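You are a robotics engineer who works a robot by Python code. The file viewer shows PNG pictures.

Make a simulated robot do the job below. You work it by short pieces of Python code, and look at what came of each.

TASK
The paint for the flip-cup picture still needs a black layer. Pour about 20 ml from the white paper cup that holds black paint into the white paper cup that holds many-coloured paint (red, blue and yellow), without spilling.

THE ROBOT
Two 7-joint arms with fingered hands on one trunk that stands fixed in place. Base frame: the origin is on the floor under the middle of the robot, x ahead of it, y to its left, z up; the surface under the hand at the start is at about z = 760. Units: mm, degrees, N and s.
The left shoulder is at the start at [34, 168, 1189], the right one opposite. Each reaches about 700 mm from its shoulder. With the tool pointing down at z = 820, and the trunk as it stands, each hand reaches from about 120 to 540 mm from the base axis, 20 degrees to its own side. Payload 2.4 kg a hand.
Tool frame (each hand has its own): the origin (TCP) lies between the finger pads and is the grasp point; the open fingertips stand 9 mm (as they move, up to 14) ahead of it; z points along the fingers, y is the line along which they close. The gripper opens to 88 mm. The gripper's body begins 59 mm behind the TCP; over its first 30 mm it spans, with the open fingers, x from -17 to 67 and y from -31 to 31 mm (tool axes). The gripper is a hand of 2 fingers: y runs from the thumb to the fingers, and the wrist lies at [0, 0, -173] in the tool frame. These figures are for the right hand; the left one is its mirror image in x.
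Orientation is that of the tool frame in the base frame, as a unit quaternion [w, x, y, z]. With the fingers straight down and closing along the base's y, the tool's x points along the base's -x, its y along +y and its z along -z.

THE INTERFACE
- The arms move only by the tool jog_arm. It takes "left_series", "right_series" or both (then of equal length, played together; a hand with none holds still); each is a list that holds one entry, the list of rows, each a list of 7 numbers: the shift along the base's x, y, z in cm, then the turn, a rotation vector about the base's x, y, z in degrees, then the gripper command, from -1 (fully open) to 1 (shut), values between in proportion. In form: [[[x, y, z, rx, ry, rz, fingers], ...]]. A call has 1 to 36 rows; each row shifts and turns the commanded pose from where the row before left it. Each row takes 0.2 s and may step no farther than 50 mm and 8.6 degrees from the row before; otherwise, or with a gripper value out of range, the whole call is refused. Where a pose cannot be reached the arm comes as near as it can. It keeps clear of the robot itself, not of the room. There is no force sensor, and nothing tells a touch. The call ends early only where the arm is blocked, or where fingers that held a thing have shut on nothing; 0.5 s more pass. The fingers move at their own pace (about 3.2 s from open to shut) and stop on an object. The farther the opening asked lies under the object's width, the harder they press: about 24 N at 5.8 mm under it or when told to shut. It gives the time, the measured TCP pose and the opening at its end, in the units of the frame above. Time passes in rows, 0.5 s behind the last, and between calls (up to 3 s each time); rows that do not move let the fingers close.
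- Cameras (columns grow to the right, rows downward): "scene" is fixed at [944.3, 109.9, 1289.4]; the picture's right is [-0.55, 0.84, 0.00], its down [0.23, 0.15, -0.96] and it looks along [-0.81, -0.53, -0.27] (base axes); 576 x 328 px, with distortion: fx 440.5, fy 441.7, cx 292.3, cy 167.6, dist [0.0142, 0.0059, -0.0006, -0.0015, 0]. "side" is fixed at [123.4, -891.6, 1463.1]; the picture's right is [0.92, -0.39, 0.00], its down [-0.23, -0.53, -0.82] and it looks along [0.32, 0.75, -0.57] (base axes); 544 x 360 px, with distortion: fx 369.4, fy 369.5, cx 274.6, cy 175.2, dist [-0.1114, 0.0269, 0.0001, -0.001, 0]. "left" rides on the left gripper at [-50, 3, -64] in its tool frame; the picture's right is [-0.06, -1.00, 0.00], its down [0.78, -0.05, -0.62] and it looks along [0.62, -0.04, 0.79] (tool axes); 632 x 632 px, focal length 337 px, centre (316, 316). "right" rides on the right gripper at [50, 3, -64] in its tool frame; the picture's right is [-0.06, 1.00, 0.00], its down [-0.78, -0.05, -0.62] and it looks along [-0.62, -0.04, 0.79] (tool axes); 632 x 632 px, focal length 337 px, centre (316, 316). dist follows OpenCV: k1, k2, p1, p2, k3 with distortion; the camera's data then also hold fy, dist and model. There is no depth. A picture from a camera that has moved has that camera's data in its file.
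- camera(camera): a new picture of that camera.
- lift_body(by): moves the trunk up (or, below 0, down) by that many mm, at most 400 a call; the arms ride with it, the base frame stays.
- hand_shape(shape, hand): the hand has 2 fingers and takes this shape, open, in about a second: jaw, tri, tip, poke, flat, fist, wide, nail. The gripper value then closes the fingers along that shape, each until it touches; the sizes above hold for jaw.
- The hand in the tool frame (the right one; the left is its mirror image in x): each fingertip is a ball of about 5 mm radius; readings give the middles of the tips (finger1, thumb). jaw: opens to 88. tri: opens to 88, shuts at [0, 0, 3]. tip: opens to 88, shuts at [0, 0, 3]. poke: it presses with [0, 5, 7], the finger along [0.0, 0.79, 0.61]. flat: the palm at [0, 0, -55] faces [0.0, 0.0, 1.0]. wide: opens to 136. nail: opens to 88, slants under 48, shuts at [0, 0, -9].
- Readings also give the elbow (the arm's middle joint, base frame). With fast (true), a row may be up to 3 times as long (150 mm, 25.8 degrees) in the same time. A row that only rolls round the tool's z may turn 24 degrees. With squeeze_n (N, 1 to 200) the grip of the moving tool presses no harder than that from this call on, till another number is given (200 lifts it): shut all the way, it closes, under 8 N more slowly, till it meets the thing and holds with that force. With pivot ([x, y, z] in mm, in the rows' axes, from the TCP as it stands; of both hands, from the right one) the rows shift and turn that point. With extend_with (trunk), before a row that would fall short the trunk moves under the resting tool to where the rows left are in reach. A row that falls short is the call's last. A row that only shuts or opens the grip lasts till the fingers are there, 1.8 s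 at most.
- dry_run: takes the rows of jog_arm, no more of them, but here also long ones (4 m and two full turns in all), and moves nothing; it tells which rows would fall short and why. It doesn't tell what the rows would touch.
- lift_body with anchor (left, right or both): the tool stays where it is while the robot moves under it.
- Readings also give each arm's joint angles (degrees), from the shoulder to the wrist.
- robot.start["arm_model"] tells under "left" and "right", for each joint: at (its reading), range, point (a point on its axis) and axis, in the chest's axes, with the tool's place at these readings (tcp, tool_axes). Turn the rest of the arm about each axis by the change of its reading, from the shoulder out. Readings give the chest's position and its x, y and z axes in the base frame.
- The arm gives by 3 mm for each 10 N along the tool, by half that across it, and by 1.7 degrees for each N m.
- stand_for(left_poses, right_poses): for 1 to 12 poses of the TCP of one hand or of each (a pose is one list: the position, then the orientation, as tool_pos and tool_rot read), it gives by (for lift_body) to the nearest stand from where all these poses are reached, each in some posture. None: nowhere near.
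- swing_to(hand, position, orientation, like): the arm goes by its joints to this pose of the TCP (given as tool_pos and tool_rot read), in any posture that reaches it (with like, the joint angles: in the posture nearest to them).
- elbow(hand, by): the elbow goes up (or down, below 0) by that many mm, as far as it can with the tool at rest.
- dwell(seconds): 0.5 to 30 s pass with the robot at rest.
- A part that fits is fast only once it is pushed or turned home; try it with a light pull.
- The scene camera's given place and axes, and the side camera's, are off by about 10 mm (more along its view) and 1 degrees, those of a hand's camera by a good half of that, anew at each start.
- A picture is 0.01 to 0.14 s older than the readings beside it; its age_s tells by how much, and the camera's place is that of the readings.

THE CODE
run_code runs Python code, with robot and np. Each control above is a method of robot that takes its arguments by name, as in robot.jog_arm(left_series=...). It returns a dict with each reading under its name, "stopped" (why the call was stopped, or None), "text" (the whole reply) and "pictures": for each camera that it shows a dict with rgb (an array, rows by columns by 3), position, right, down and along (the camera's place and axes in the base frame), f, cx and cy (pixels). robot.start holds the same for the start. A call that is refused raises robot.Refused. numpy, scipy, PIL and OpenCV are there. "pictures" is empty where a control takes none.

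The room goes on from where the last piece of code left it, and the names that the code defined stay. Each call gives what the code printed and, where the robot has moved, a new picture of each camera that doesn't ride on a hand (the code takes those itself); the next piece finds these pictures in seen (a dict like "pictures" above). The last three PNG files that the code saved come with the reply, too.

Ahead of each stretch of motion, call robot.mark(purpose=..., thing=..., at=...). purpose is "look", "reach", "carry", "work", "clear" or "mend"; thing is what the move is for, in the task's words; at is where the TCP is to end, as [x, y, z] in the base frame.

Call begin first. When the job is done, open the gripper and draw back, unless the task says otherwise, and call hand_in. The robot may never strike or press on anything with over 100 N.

Request:
begin()

```text
The code runs in /workdir/runs/start0.
clock: 0.0
left_tool_pos: [353.1, -58.3, 1228.2]
left_tool_rot: [-0.001, -0.001, 1.0, 0.002]
left_grip_width: 87.8
left_shape: jaw
left_fingertips: [[-0.2, 48.5, 3.1], [-0.7, -50.1, 3.2]]
left_joint angles: [113.0, 3.4, -68.9, 76.5, -74.4, 115.2, -9.7]
left_elbow: [287.0, 157.3, 1289.8]
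right_tool_pos: [235.4, -269.1, 1127.4]
right_tool_rot: [-0.001, -0.001, 1.0, 0.0]
right_grip_width: 87.9
right_shape: jaw
right_fingertips: [[-0.4, 48.8, 3.5], [0.4, -49.3, 3.3]]
right_joint angles: [61.8, 83.6, -25.8, 135.4, 112.2, -115.0, -35.2]
right_elbow: [83.9, -440.1, 1184.6]
trunk travel left (down, up): [-418.0, 432.0]
chest position: [17.7, -2.7, 1189.9]
chest axes: [[0.9983, 0.0003, -0.0589], [-0.0002, 1.0, 0.0017], [0.0589, -0.0017, 0.9983]]
at 0 s; pictures: scene, side
```

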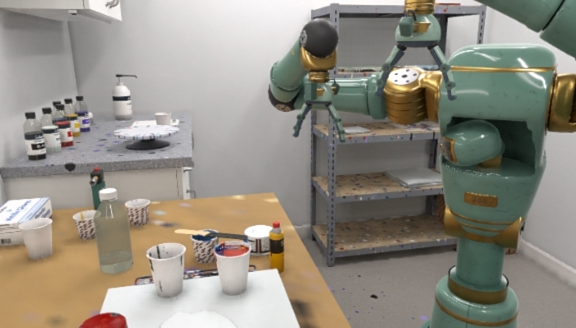

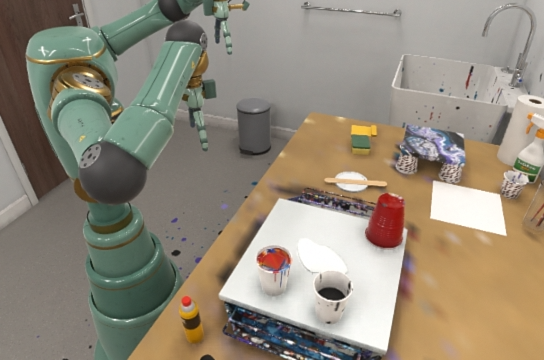

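```python
from PIL import Image
import cv2
print(robot.start.keys())
print(robot.start['arm_model'])
P={}
for c in ['scene','side','left','right']:
    r=robot.camera(camera=c)
    P[c]=r['pictures'][c]
    print(c,{k:v for k,v in P[c].items() if k!='rgb'})
def crop(p,box,s,name):
    im=Image.fromarray(p['rgb']).crop(box)
    im=im.resize((im.width*s,im.height*s),Image.BICUBIC); im.save(name)
crop(P['scene'],(120,220,280,320),7,'a.png')
crop(P['side'],(235,225,375,335),8,'b.png')
Image.fromarray(np.hstack([P['left']['rgb'],P['right']['rgb']])).save('c.png')
```

```text
dict_keys(['stopped', 'text', 'clock', 'left_tool_pos', 'left_tool_rot', 'left_grip_width', 'left_shape', 'left_fingertips', 'left_joint angles', 'left_elbow', 'right_tool_pos', 'right_tool_rot', 'right_grip_width', 'right_shape', 'right_fingertips', 'right_joint angles', 'right_elbow', 'trunk travel left (down, up)', 'chest position', 'chest axes', 'pictures', 'arm_model'])
{'left': {'at': [112.96, 3.4, -68.93, 76.52, -74.41, 115.17, -9.68], 'range': [[-66.0, 170.0], [-23.0, 147.0], [-147.0, 147.0], [2.0, 144.0], [-164.0, 164.0], [-115.0, 115.0], [-172.0, 172.0]], 'point': [[16.6, 105.7, 0.1], [16.6, 169.8, 0.0], [91.0, 174.7, 31.8], [262.3, 160.4, 115.7], [297.5, 96.8, 158.6], [318.9, -54.5, 232.6], [322.2, -54.6, 177.7]], 'axis': [[-0.0001, -1.0, 0.0017], [-0.3927, 0.0016, 0.9197], [-0.9181, -0.0598, -0.3919], [0.386, -0.3603, -0.8492], [-0.1261, 0.8913, -0.4355], [0.984, 0.1683, 0.0593], [-0.0605, 0.002, 0.9982]], 'slides': [False, False, False, False, False, False, False], 'tcp': [329.4, -54.8, 59.8], 'tool_axes': [[-0.9982, -0.0002, -0.0605], [0.0, 1.0, -0.002], [0.0605, -0.002, -0.9982]]}, 'right': {'at': [61.79, 83.57, -25.84, 135.4, 112.23, -115.01, -35.24], 'range': [[-66.0, 170.0], [-23.0, 147.0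], [-147.0, 147.0], [2.0, 144.0], [-164.0, 164.0], [-115.0, 115.0], [-172.0, 172.0]], 'point': [[16.5, -101.7, 0.4], [16.5, -165.8, 0.5], [24.5, -246.4, -3.6], [65.4, -433.2, 3.0], [122.6, -392.1, 49.6], [206.6, -266.0, 126.1], [210.0, -266.2, 71.2]], 'axis': [[-0.0001, -1.0, 0.0017], [-0.4702, -0.0014, -0.8826], [0.0987, -0.9938, -0.051], [-0.5843, -0.0993, 0.8054], [0.4953, 0.7425, 0.4509], [0.8161, -0.5756, 0.0514], [0.0605, -0.0035, -0.9982]], 'slides': [False, False, False, False, False, False, False], 'tcp': [217.1, -266.6, -46.7], 'tool_axes': [[-0.9982, -0.0017, -0.0605], [-0.0015, 1.0, -0.0036], [0.0605, -0.0035, -0.9982]]}}
scene {'position': array([ 944.3,  109.9, 1289.4]), 'right': array([-0.5466,  0.8374,  0.    ]), 'down': array([ 0.2263,  0.1477, -0.9628]), 'along': array([-0.8062, -0.5263, -0.2702]), 'f': 440.5, 'cx': 292.3, 'cy': 167.6, 'fy': 441.7, 'dist': array([ 0.0142,  0.0059, -0.0006, -0.0015,  0.    ]), 'model': 'radial', 'age_s': 0.097}
side {'position': array([ 123.4, -891.6, 1463.1]), 'right': array([ 0.9191, -0.394 ,  0.    ]), 'down': array([-0.2254, -0.5259, -0.8201]), 'along': array([ 0.3231,  0.7538, -0.5722]), 'f': 369.4, 'cx': 274.6, 'cy': 175.2, 'fy': 369.5, 'dist': array([-1.114e-01,  2.690e-02,  1.000e-04, -1.000e-03,  0.000e+00]), 'model': 'radial', 'age_s': 0.087}
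left {'position': array([ 403.1,  -54.6, 1294.2]), 'right': array([ 6.120e-02, -9.982e-01, -6.000e-04]), 'down': array([-0.7838, -0.0485,  0.619 ]), 'along': array([-0.6179, -0.0375, -0.7853]), 'f': 336.8, 'cx': 316.0, 'cy': 316.0, 'age_s': 0.103}
right {'position': array([ 185.2, -265.4, 1192.2]), 'right': array([5.930e-02, 9.982e-01, 6.000e-04]), 'down': array([ 0.7846, -0.047 ,  0.6182]), 'along': array([ 0.6172, -0.0362, -0.786 ]), 'f': 336.8, 'cx': 316.0, 'cy': 316.0, 'age_s': 0.074}
at 0 s; pictures: a.png, b.png, c.png
```

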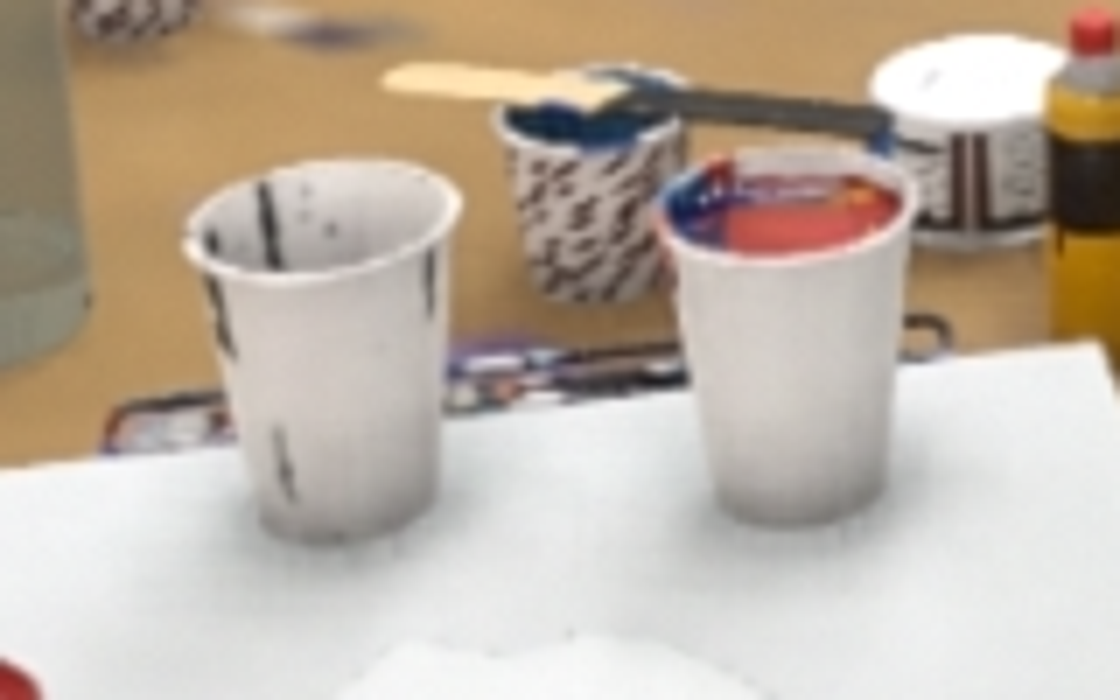

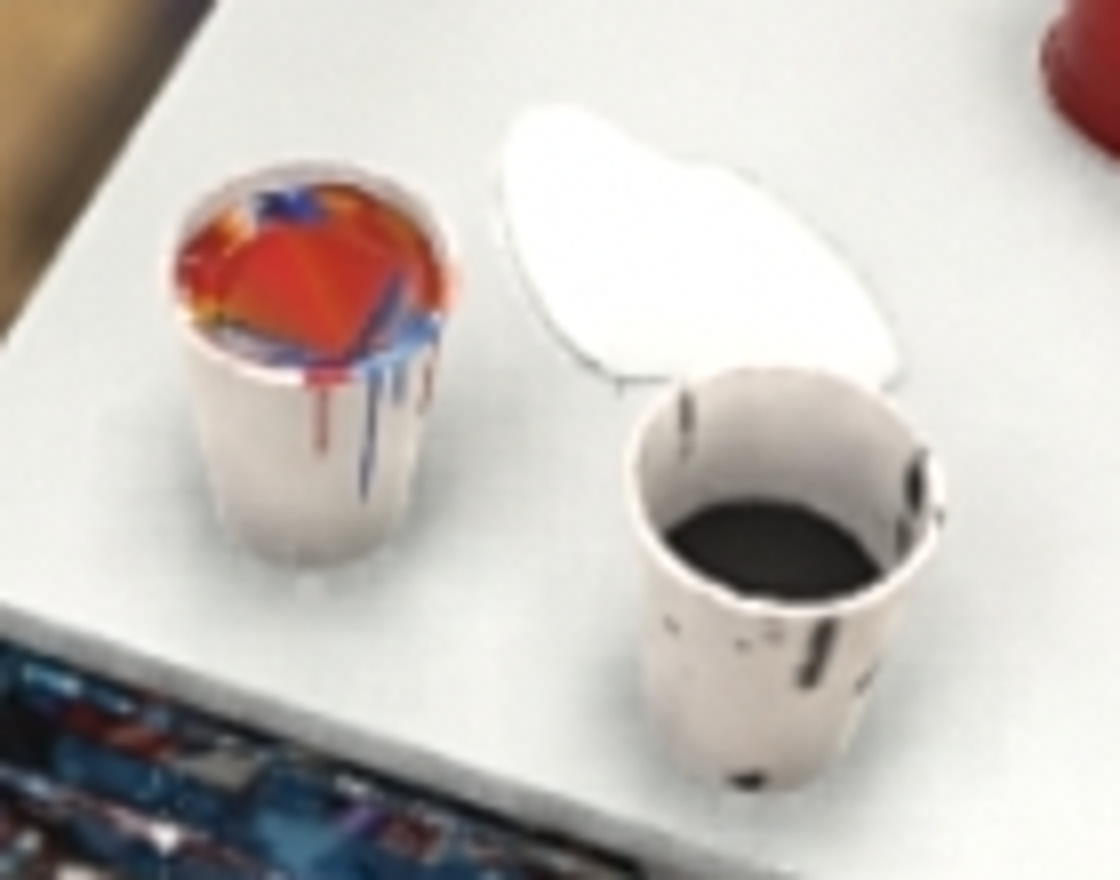

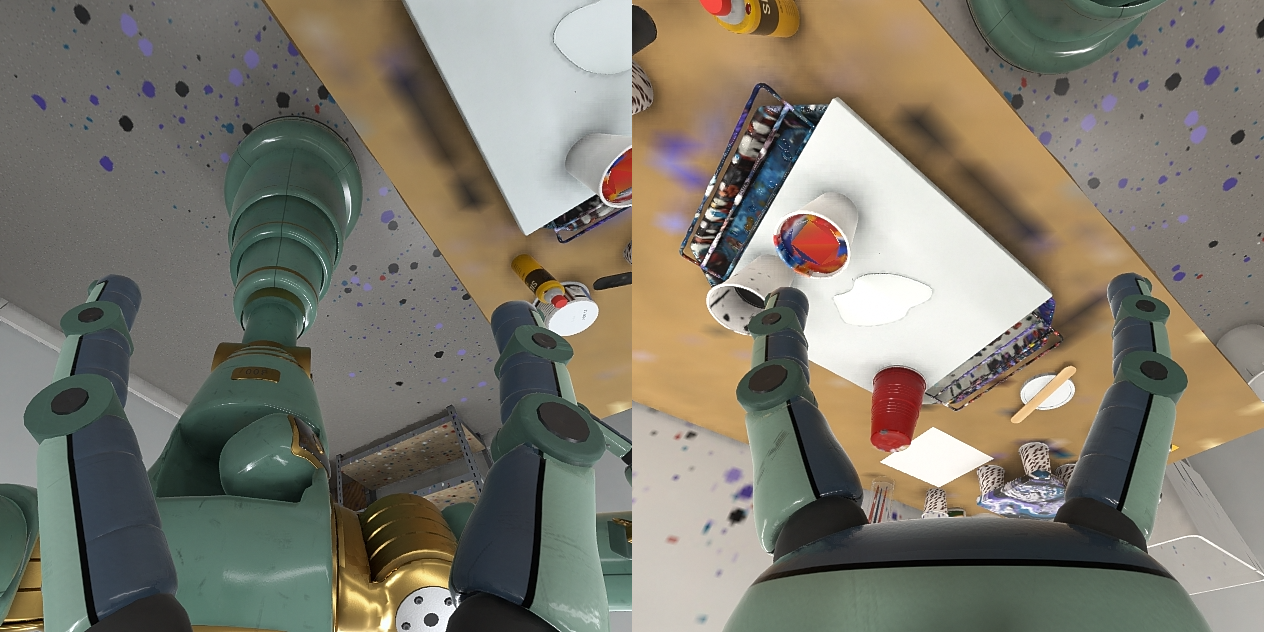

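```python
def K(p):
    return np.array([[p['f'],0,p['cx']],[0,p.get('fy',p['f']),p['cy']],[0,0,1.]])
def Rm(p): return np.array([p['right'],p['down'],p['along']],float)
def proj(p,X):
    X=np.atleast_2d(np.array(X,float)); Xc=(X-np.array(p['position']))@Rm(p).T
    uv,_=cv2.projectPoints(Xc,np.zeros(3),np.zeros(3),K(p),np.array(p.get('dist',np.zeros(5)),float))
    return uv.reshape(-1,2)
def ray(p,uv):
    n=cv2.undistortPoints(np.array(uv,float).reshape(-1,1,2),K(p),np.array(p.get('dist',np.zeros(5)),float)).reshape(-1,2)
    d=np.c_[n,np.ones(len(n))]@Rm(p)
    return d/np.linalg.norm(d,axis=1)[:,None]
def onz(p,uv,z):
    d=ray(p,uv); o=np.array(p['position'])
    return o+d*((z-o[2])/d[:,2])[:,None]
def tri(obs):
    A=np.zeros((3,3));b=np.zeros(3)
    for p,uv in obs:
        d=ray(p,uv)[0]; M=np.eye(3)-np.outer(d,d); A+=M; b+=M@np.array(p['position'])
    X=np.linalg.solve(A,b)
    return X.round(1),[(proj(p,X)[0]-uv).round(1) for p,uv in obs]
sc=lambda x,y:(120+x/7-.5,220+y/7-.5)
sd=lambda x,y:(235+x/8-.5,225+y/8-.5)
print('black rim',tri([(P['scene'],sc(324,221)),(P['side'],sd(785,487))]))
print('col rim',tri([(P['scene'],sc(789,206)),(P['side'],sd(313,272)),(P['right'],(179,244))]))
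print('canvas corner',tri([(P['scene'],sc(1097,342)),(P['side'],(220,295)),(P['right'],(204,97)),(P['left'],(526,234))]))
crop(P['right'],(50,170,250,350),6,'a.png')
crop(P['side'],(160,160,460,360),4,'b.png')
crop(P['scene'],(0,160,380,328),4,'c.png')
```

```text
black rim (array([ 408. , -528.7,  895.5]), [array([ 4.5, -0.7]), array([4.5, 1. ])])
col rim (array([ 330.2, -417.4,  892.1]), [array([7. , 1.9]), array([2.5, 1. ]), array([-8.9,  6.2])])
canvas corner (array([ 211.9, -390.6,  806.2]), [array([7.6, 0.5]), array([ 0.5, -0.8]), array([-16.4,  -0.9]), array([ 2.3, -7. ])])
at 0 s; pictures: a.png, b.png, c.png
```

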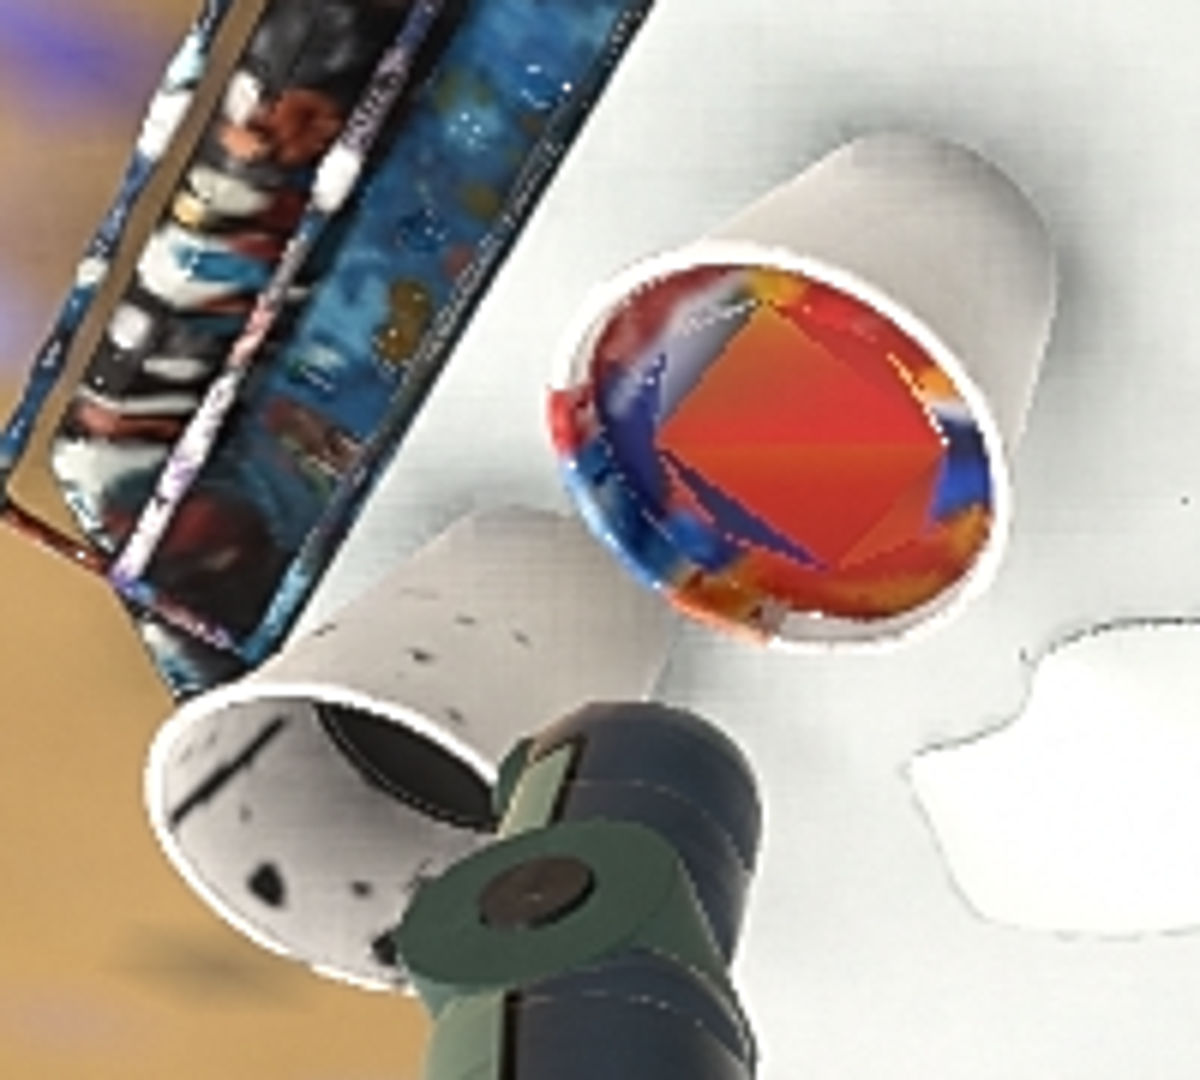

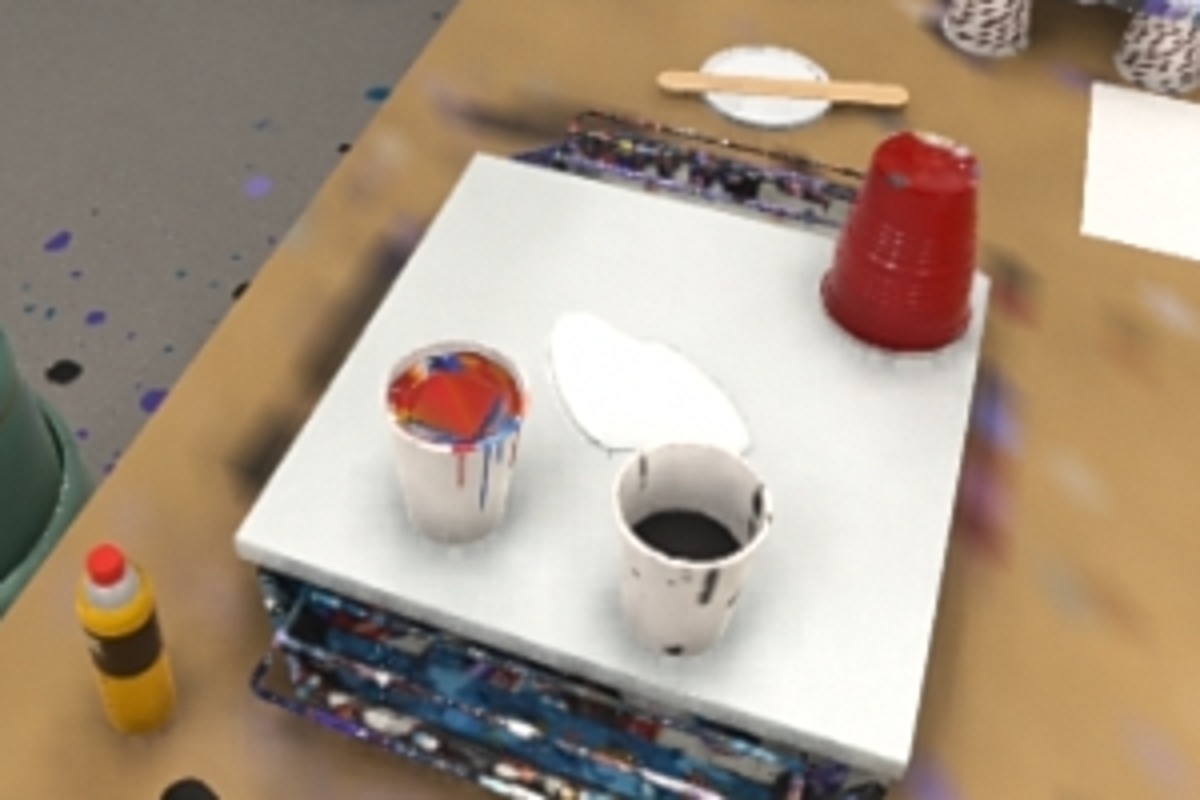

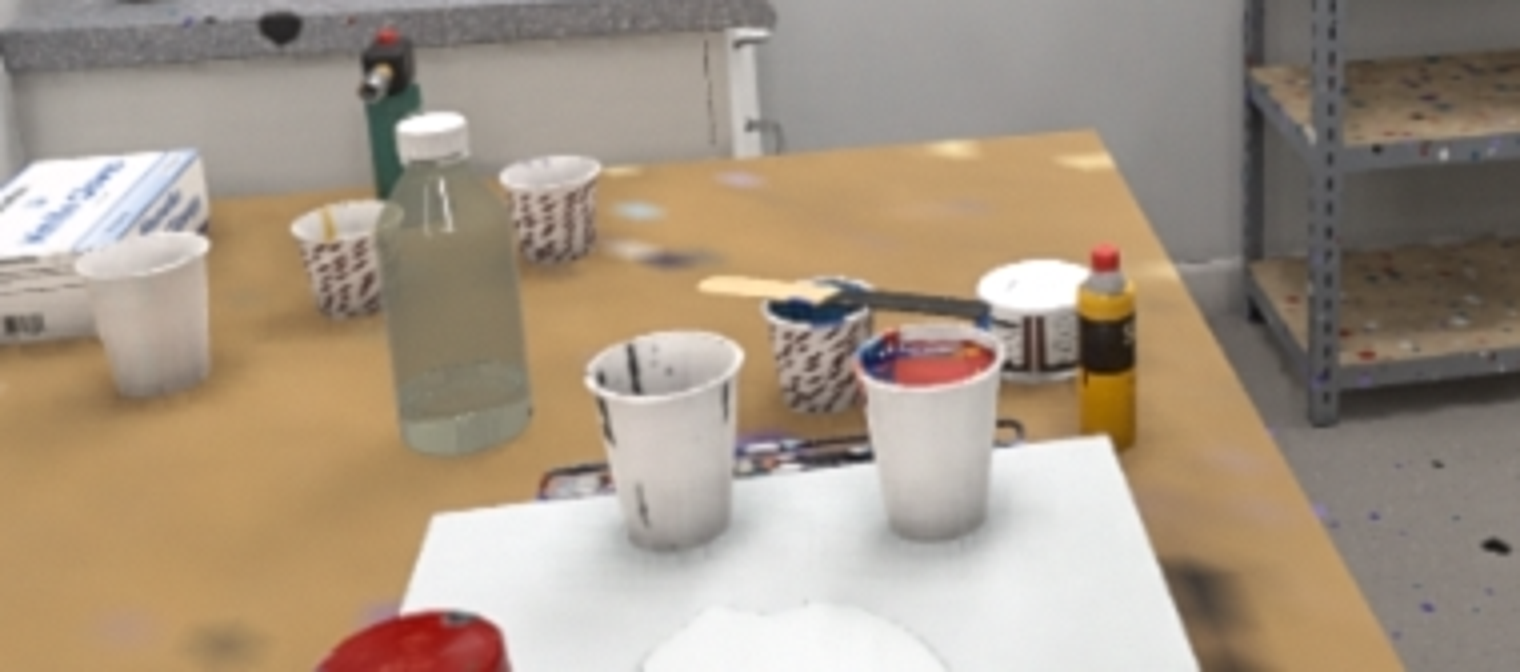

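```python
from scipy.spatial.transform import Rotation as Ro
from PIL import ImageDraw
def Rq(q): return Ro.from_quat([q[1],q[2],q[3],q[0]]).as_matrix()
def qR(R):
    q=Ro.from_matrix(R).as_quat(); return [q[3],q[0],q[1],q[2]]
S=robot.start
tips={}
for h in ['left','right']:
    for i,t in enumerate(S[h+'_fingertips']):
        tips[h,i]=np.array(S[h+'_tool_pos'])+Rq(S[h+'_tool_rot'])@np.array(t)
def show(p,box,s,name,pts=(),lines=()):
    im=Image.fromarray(p['rgb']).crop(box)
    im=im.resize((int(im.width*s),int(im.height*s)),Image.BICUBIC)
    d=ImageDraw.Draw(im)
    f=lambda u:((u[0]+.5-box[0])*s,(u[1]+.5-box[1])*s)
    for X in pts:
        x,y=f(proj(p,X)[0]); d.line([x-6,y,x+6,y],fill='red'); d.line([x,y-6,x,y+6],fill='red')
    for L in lines:
        d.line([f(u) for u in proj(p,L)],fill=(0,255,0))
    if name: im.save(name)
    return im
show(P['scene'],(270,30,490,160),6,'a.png',tips.values())
show(P['side'],(160,0,280,170),6,'b.png',tips.values())
a=show(P['right'],(0,0,632,632),1.5,None,[tips['right',0],tips['right',1]])
b=show(P['left'],(0,0,632,632),1.5,None,[tips['left',0],tips['left',1]])
Image.fromarray(np.hstack([np.array(b),np.array(a)])).save('c.png')
for k,v in tips.items(): print(k,v,proj(P['scene'],v),proj(P['side'],v))
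```

```text
('left', 0) [ 353.19698142   -9.78769047 1225.29372764] [[468.80134478  96.25170963]] [[217.99438517  42.1258185 ]]
('left', 1) [ 353.89358344 -108.38530269 1224.79813581] [[393.64034855  92.26403204]] [[230.55428329  53.09242213]]
('right', 0) [ 235.69539861 -220.2993046  1123.8993046 ] [[354.09080447 139.75141759]] [[194.22793744 125.286196  ]]
('right', 1) [ 235.09200142 -318.400708   1124.100708  ] [[307.46804744 133.69868074]] [[206.14089863 148.18659149]]
at 0 s; pictures: a.png, b.png, c.png
```

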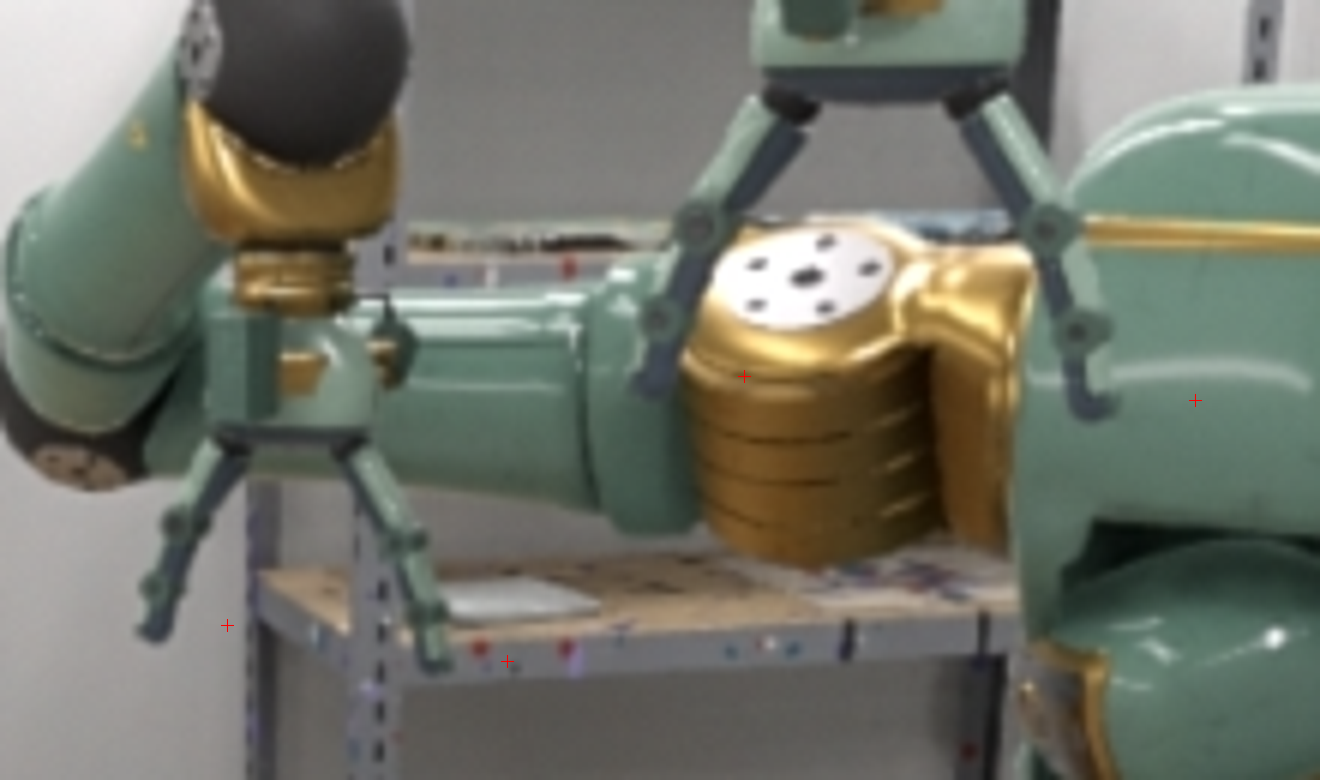

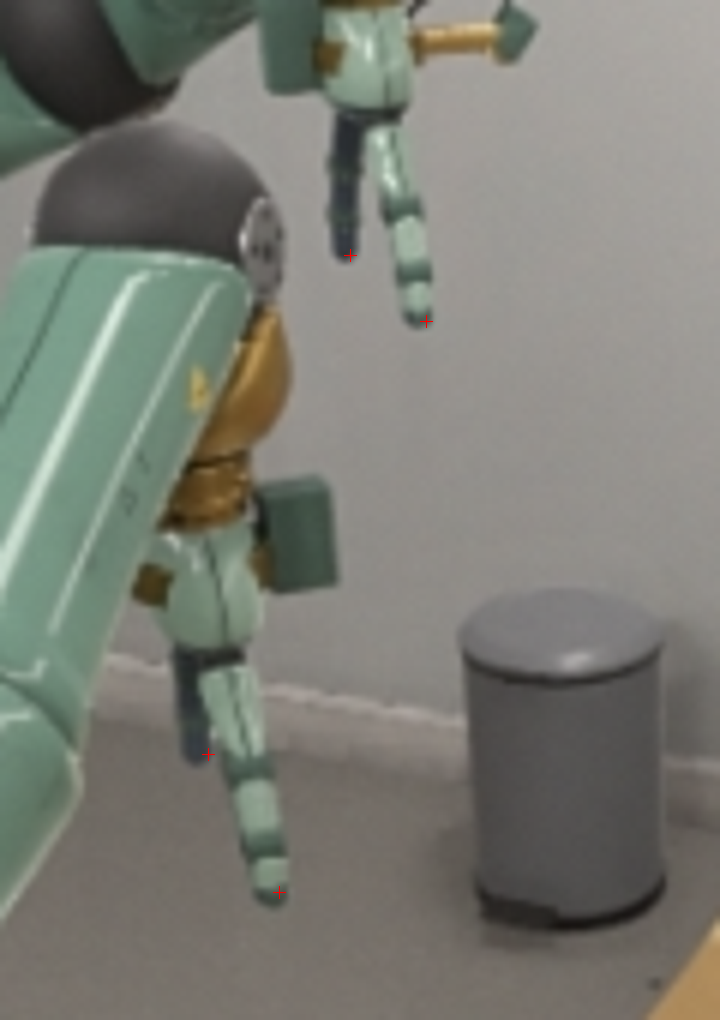

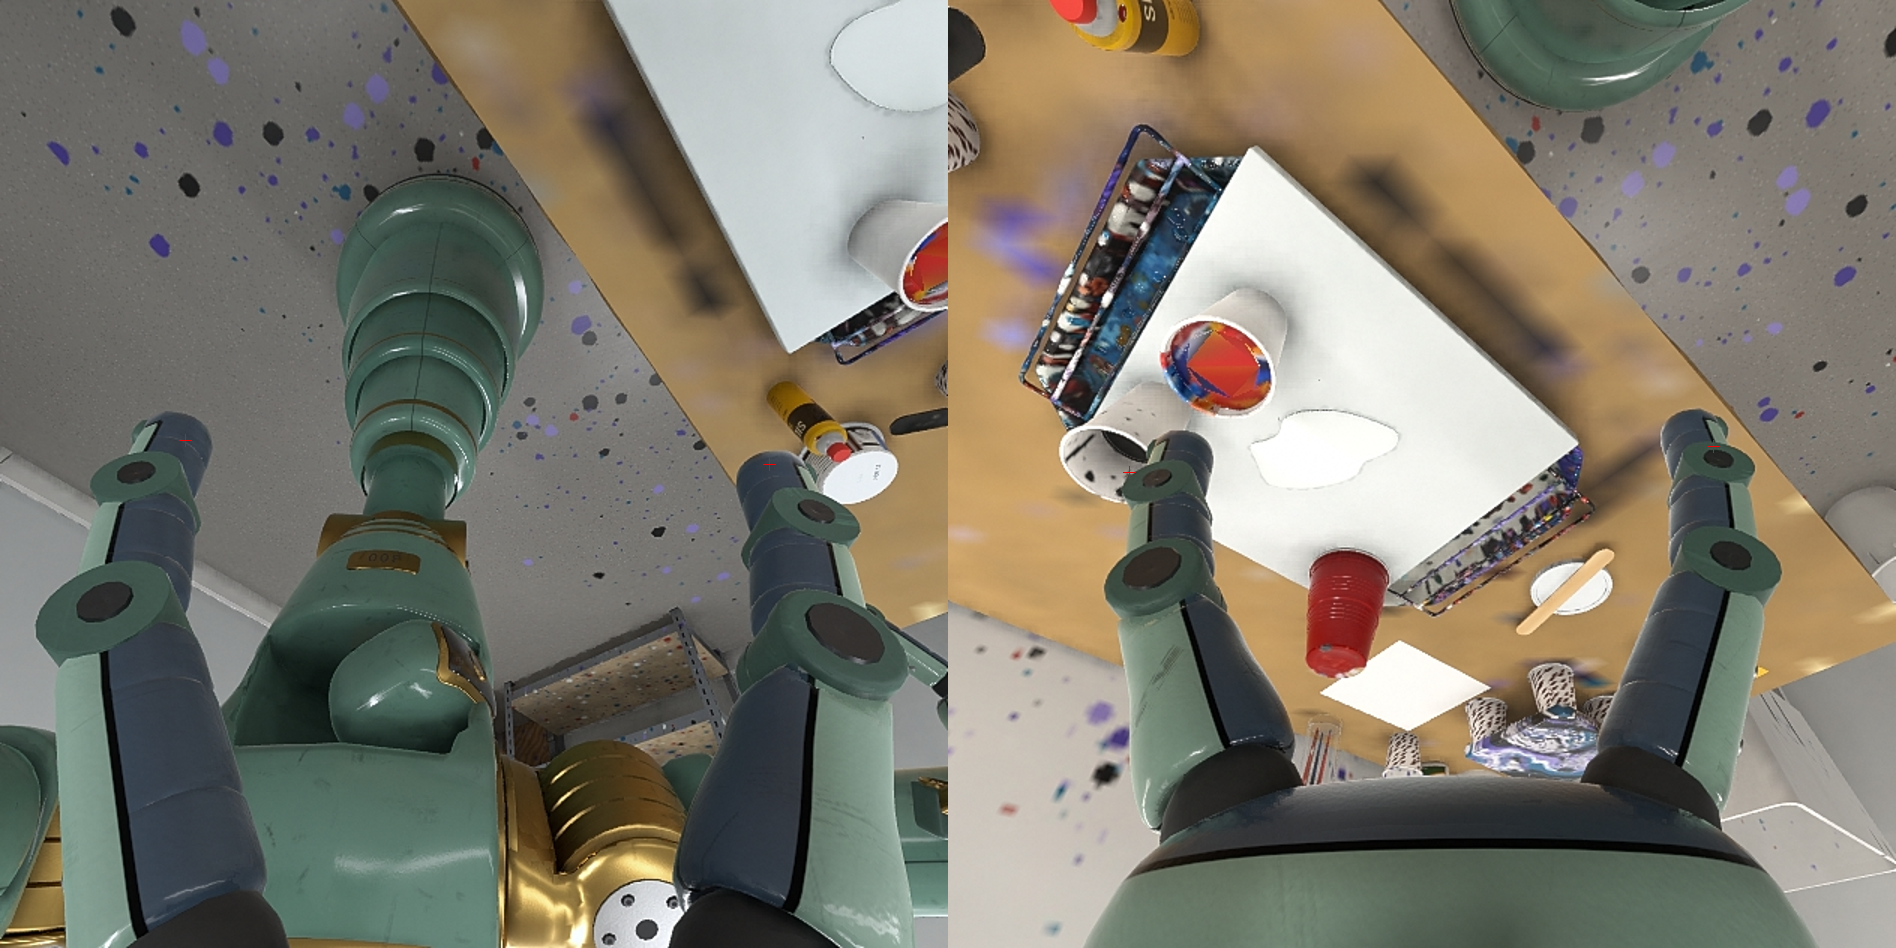

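```python
def grab(c,n=6):
    ps=[robot.camera(camera=c)['pictures'][c] for _ in range(n)]
    p=dict(ps[-1]); p['rgb']=np.mean([q['rgb'].astype(float) for q in ps],0).round().astype(np.uint8); return p
P={c:grab(c) for c in ['scene','side','left','right']}
def tiles(items,name,h=15,s=10,cols=4):
    ims=[]
    for p,(u,v) in items:
        u=int(round(u));v=int(round(v))
        im=Image.fromarray(p['rgb']).crop((u-h,v-h,u+h+1,v+h+1)).resize(((2*h+1)*s,(2*h+1)*s),Image.BICUBIC)
        d=ImageDraw.Draw(im); c=(h+.5)*s
        d.line([c-5,c,c+5,c],fill=(0,255,0)); d.line([c,c-5,c,c+5],fill=(0,255,0)); d.text((2,2),f'{u},{v}',fill=(255,0,255))
        ims.append(im)
    w=ims[0].width; out=Image.new('RGB',(w*cols,w*((len(ims)+cols-1)//cols)))
    for i,im in enumerate(ims): out.paste(im,((i%cols)*w,(i//cols)*w))
    out.save(name)
tiles([(P['scene'],(277,269)),(P['side'],(219,294)),(P['right'],(204,98)),(P['left'],(526,234)),
(P['side'],(279,198)),(P['right'],(420,297)),(P['scene'],(108,288)),(P['side'],(387,350)),
(P['scene'],(276,222)),(P['side'],(186,299)),(P['left'],(560,302)),(P['right'],(80,3)),
(P['side'],(433,180)),(P['right'],(301,427)),(P['side'],(430,218)),(P['right'],(248,461))],'a.png')
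```

```text
at 0 s; pictures: a.png
```

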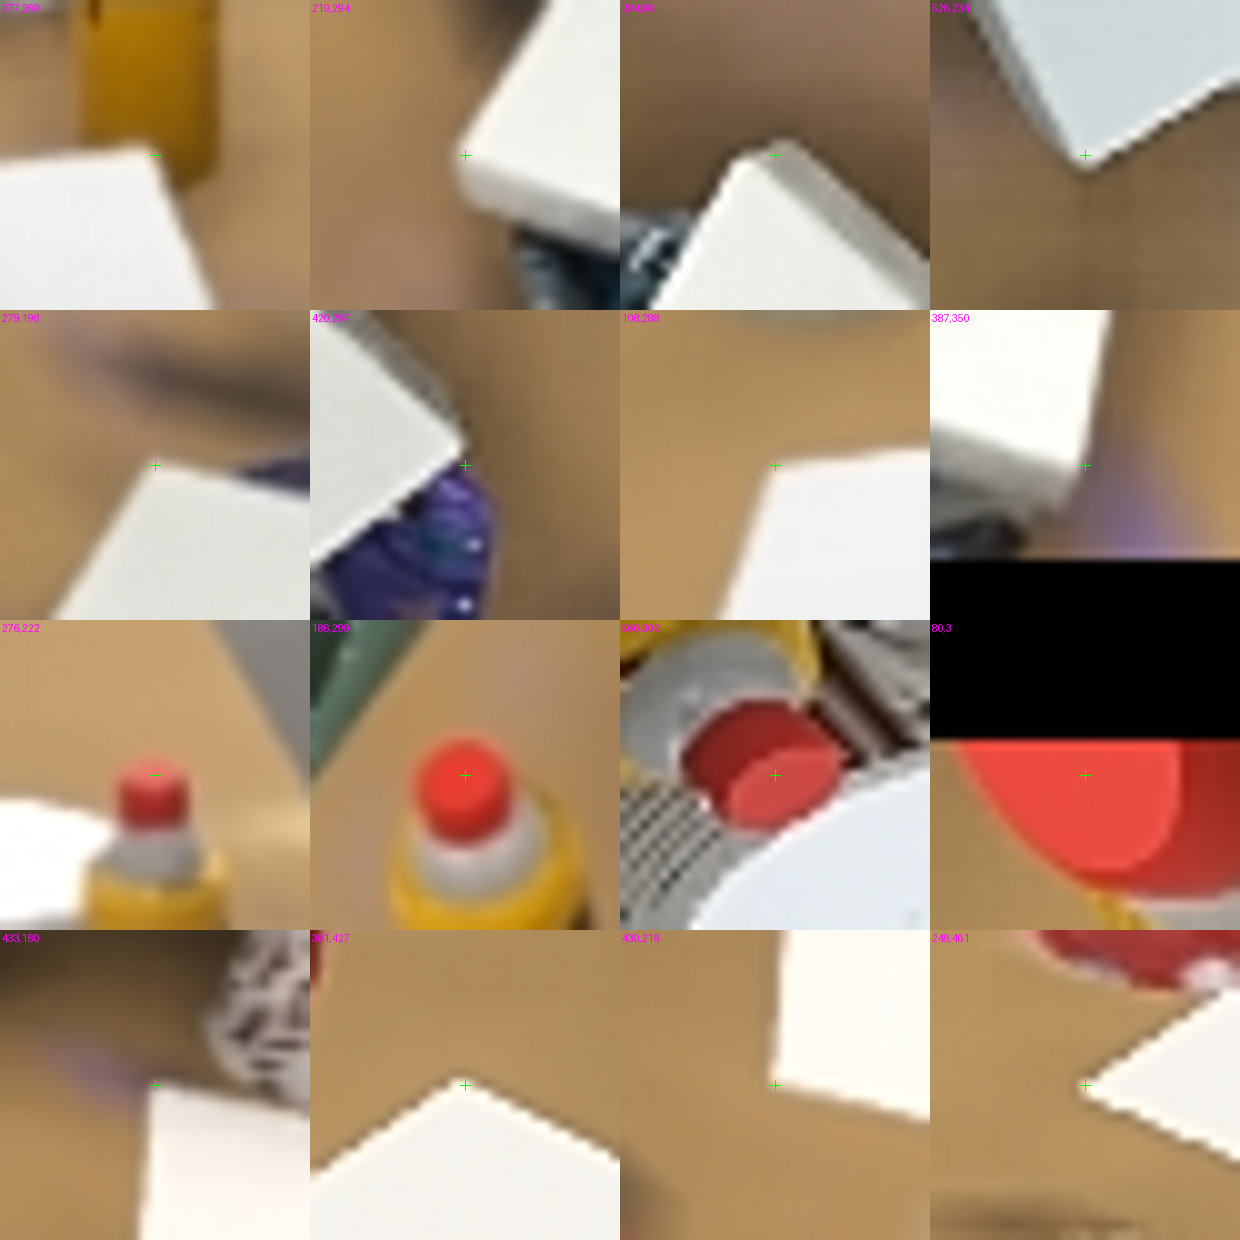

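```python
from scipy.optimize import least_squares
def corr(p,c):
    q=dict(p); R=Rm(p); U,_,Vt=np.linalg.svd(R); R=U@Vt
    q['position']=np.array(p['position'])+c[:3]@R
    R2=Ro.from_rotvec(np.radians(c[3:6])).as_matrix().T@R
    q['right'],q['down'],q['along']=R2; return q
feat={
'A':[('scene',(276.6,268.1)),('side',(217.8,293.9)),('right',(200.7,97.8)),('left',(526,235.6))],
'B':[('side',(278.5,197.3)),('right',(420.2,295.3))],
'C':[('scene',(107.5,288)),('side',(386.8,350.7))],
'cap':[('scene',(275.8,222)),('side',(185.8,299.4)),('left',(561,303.5))],
'p1':[('side',(429.6,217.9)),('right',(300.8,426.2))],
'p2':[('side',(432.5,179.7)),('right',(361,458.6))],
'p3':[('side',(506,234.5)),('right',(247.3,461.2))],
'colrim':[('scene',sc(789,206)),('side',sd(313,272)),('right',(50+780/6-.5,170+447/6-.5))],
'blkrim':[('scene',sc(324,221)),('side',sd(785,487))],
}
known=[('scene',tips['left',0],(270+1098/6-.5,30+404/6-.5),1),('scene',tips['left',1],(270+650/6-.5,30+383/6-.5),1),
('scene',tips['right',0],(270+436/6-.5,30+660/6-.5),1),('scene',tips['right',1],(270+152/6-.5,30+628/6-.5),1),
('side',tips['left',0],(160+343/6-.5,252/6-.5),1),('side',tips['left',1],(160+419/6-.5,317/6-.5),1),
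('side',tips['right',0],(160+198/6-.5,753/6-.5),1),('side',tips['right',1],(160+271/6-.5,892/6-.5),1),
('right',tips['right',0],((1693-948)/1.5,432/1.5),10),('right',tips['right',1],((1176-948)/1.5,455/1.5),10),
('left',tips['left',0],(168/1.5,437/1.5),10),('left',tips['left',1],(775/1.5,477/1.5),10)]
cams=['scene','side','left','right']; names=list(feat)
X0=np.array([tri([(P[c],uv) for c,uv in feat[n]])[0] for n in names])
sig={'scene':[8,8,14,.8,.8,.8],'side':[8,8,14,.8,.8,.8],'left':[5,5,8,.5,.5,.5],'right':[5,5,8,.5,.5,.5]}
def res(x):
    C={c:corr(P[c],x[6*i:6*i+6]) for i,c in enumerate(cams)}; X=x[24:].reshape(-1,3); r=[]
    for i,c in enumerate(cams): r+=list(x[6*i:6*i+6]/sig[c])
    for n,Xi in zip(names,X):
        for c,uv in feat[n]: r+=list((proj(C[c],Xi)[0]-uv)/(0.6 if 'rim' not in n else 1.2))
    for c,Xk,uv,s in known: r+=list((proj(C[c],Xk)[0]-uv)/s)
    r+=[(X[0,2]-X[1,2])/1.5,(X[0,2]-X[2,2])/1.5,(X[4,2]-X[5,2]),(X[4,2]-X[6,2]),(X[4,2]-760)/8]
    return np.array(r)
s=least_squares(res,np.r_[np.zeros(24),X0.ravel()])
CC={c:s.x[6*i:6*i+6] for i,c in enumerate(cams)}
for c in cams: print(c,CC[c].round(2))
for n,Xi in zip(names,s.x[24:].reshape(-1,3)): print(n,Xi.round(1))
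print(s.fun.round(1))
Q={c:corr(P[c],CC[c]) for c in cams}
```

```text
scene [ 8.47 -2.84 -2.36 -0.09  0.96  0.68]
side [-0.58  1.5   9.54  0.1   0.06  0.41]
left [ 0.66 -1.01  2.75  0.58  0.03 -0.59]
right [ -1.96   2.81 -14.    -0.03  -0.11  -0.49]
A [ 208.7 -385.6  809.4]
B [ 459.3 -136.1  809.6]
C [ 456.9 -638.4  809. ]
cap [ 139.5 -432.8  885. ]
p1 [ 845.5 -340.8  759. ]
p2 [ 990.1 -199.6  759.2]
p3 [ 994.3 -489.8  758.9]
colrim [ 323.3 -413.7  896.5]
blkrim [ 398.8 -521.   897.2]
[ 1.1 -0.4 -0.2 -0.1  1.2  0.9 -0.1  0.2  0.7  0.1  0.1  0.5  0.1 -0.2
  0.3  1.2  0.1 -1.2 -0.4  0.6 -1.8 -0.1 -0.2 -1.  -0.  -0.   0.7 -0.2
 -0.  -0.3 -0.1 -0.1 -0.   0.5  0.1  0.1 -0.1 -0.2 -0.1 -0.1  0.2 -0.2
 -0.1  0.1  0.1 -0.2 -0.2 -0.5 -0.3  0.   0.5  0.   0.3 -0.5 -0.3  0.6
  0.1  0.6  0.   0.3 -0.7  0.2 -0.1  0.4 -0.1  0.  -0.1 -0.  -0.3 -0.3
  0.8 -0.3 -0.7  0.6  0.4  0.3 -0.4 -0.3 -0.3 -0.3  0.2  0.1  0.2 -0.1
 -0.7  0.3  0.4  0.   0.2  0.6 -0.1  0.  -0.2  0.3 -0.3  0.1 -0.1]
at 0 s; pictures: none, as the robot has not moved
```

```python
rr=lambda x,y:(50+x/6-.5,170+y/6-.5)
# outer rim points
b_side=[sd(*u) for u in [(624,470),(640,415),(700,377),(770,364),(850,380),(915,430),(944,495),(925,560),(870,602),(800,615),(720,597),(650,540)]]
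b_scene=[sc(*u) for u in [(186,243),(215,195),(290,167),(370,158),(440,170),(463,200),(440,245),(370,275),(290,287),(220,275)]]
b_right=[rr(*u) for u in [(143,780),(165,718),(250,680),(350,690),(440,725),(495,765),(165,850),(230,925),(320,975),(400,992)]]
for c,u in [('side',b_side),('scene',b_scene),('right',b_right)]:
    X=onz(Q[c],u,897)[:,:2]-[399,-521]; print(c,np.c_[np.degrees(np.arctan2(X[:,1],X[:,0])),np.hypot(*X.T)].round(1).tolist())
def circ(c,r,n=60):
    t=np.linspace(0,2*np.pi,n); return np.array(c)+np.c_[r*np.cos(t),r*np.sin(t),0*t]
L=[circ([399,-521,897],38),circ([399,-521,809],26),circ([323.3,-413.7,896.5],37),circ([323.3,-413.7,809],26),circ([399,-521,850],30)]
show(Q['scene'],(120,220,280,320),7,'a.png',lines=L)
show(Q['side'],(235,225,375,335),8,'b.png',lines=L)
show(Q['right'],(50,170,250,350),6,'c.png',lines=L)
```

```text
side [[147.9, 37.7], [122.0, 38.9], [92.7, 37.4], [65.0, 37.4], [34.7, 37.7], [2.7, 37.1], [-28.1, 37.3], [-59.2, 36.6], [-88.1, 36.1], [-114.8, 35.8], [-144.4, 35.7], [-179.5, 35.9]]
scene [[-38.6, 36.7], [-84.4, 40.0], [-119.6, 40.9], [-151.5, 41.7], [174.7, 41.7], [142.0, 39.0], [100.3, 39.6], [66.3, 38.9], [35.0, 38.7], [0.6, 36.8]]
right [[-115.2, 36.2], [-143.0, 36.1], [-176.5, 36.1], [155.6, 36.3], [131.2, 37.6], [113.9, 38.2], [-88.5, 36.8], [-59.0, 38.6], [-32.0, 39.7], [-9.8, 39.5]]
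at 0 s; pictures: a.png, b.png, c.png
```

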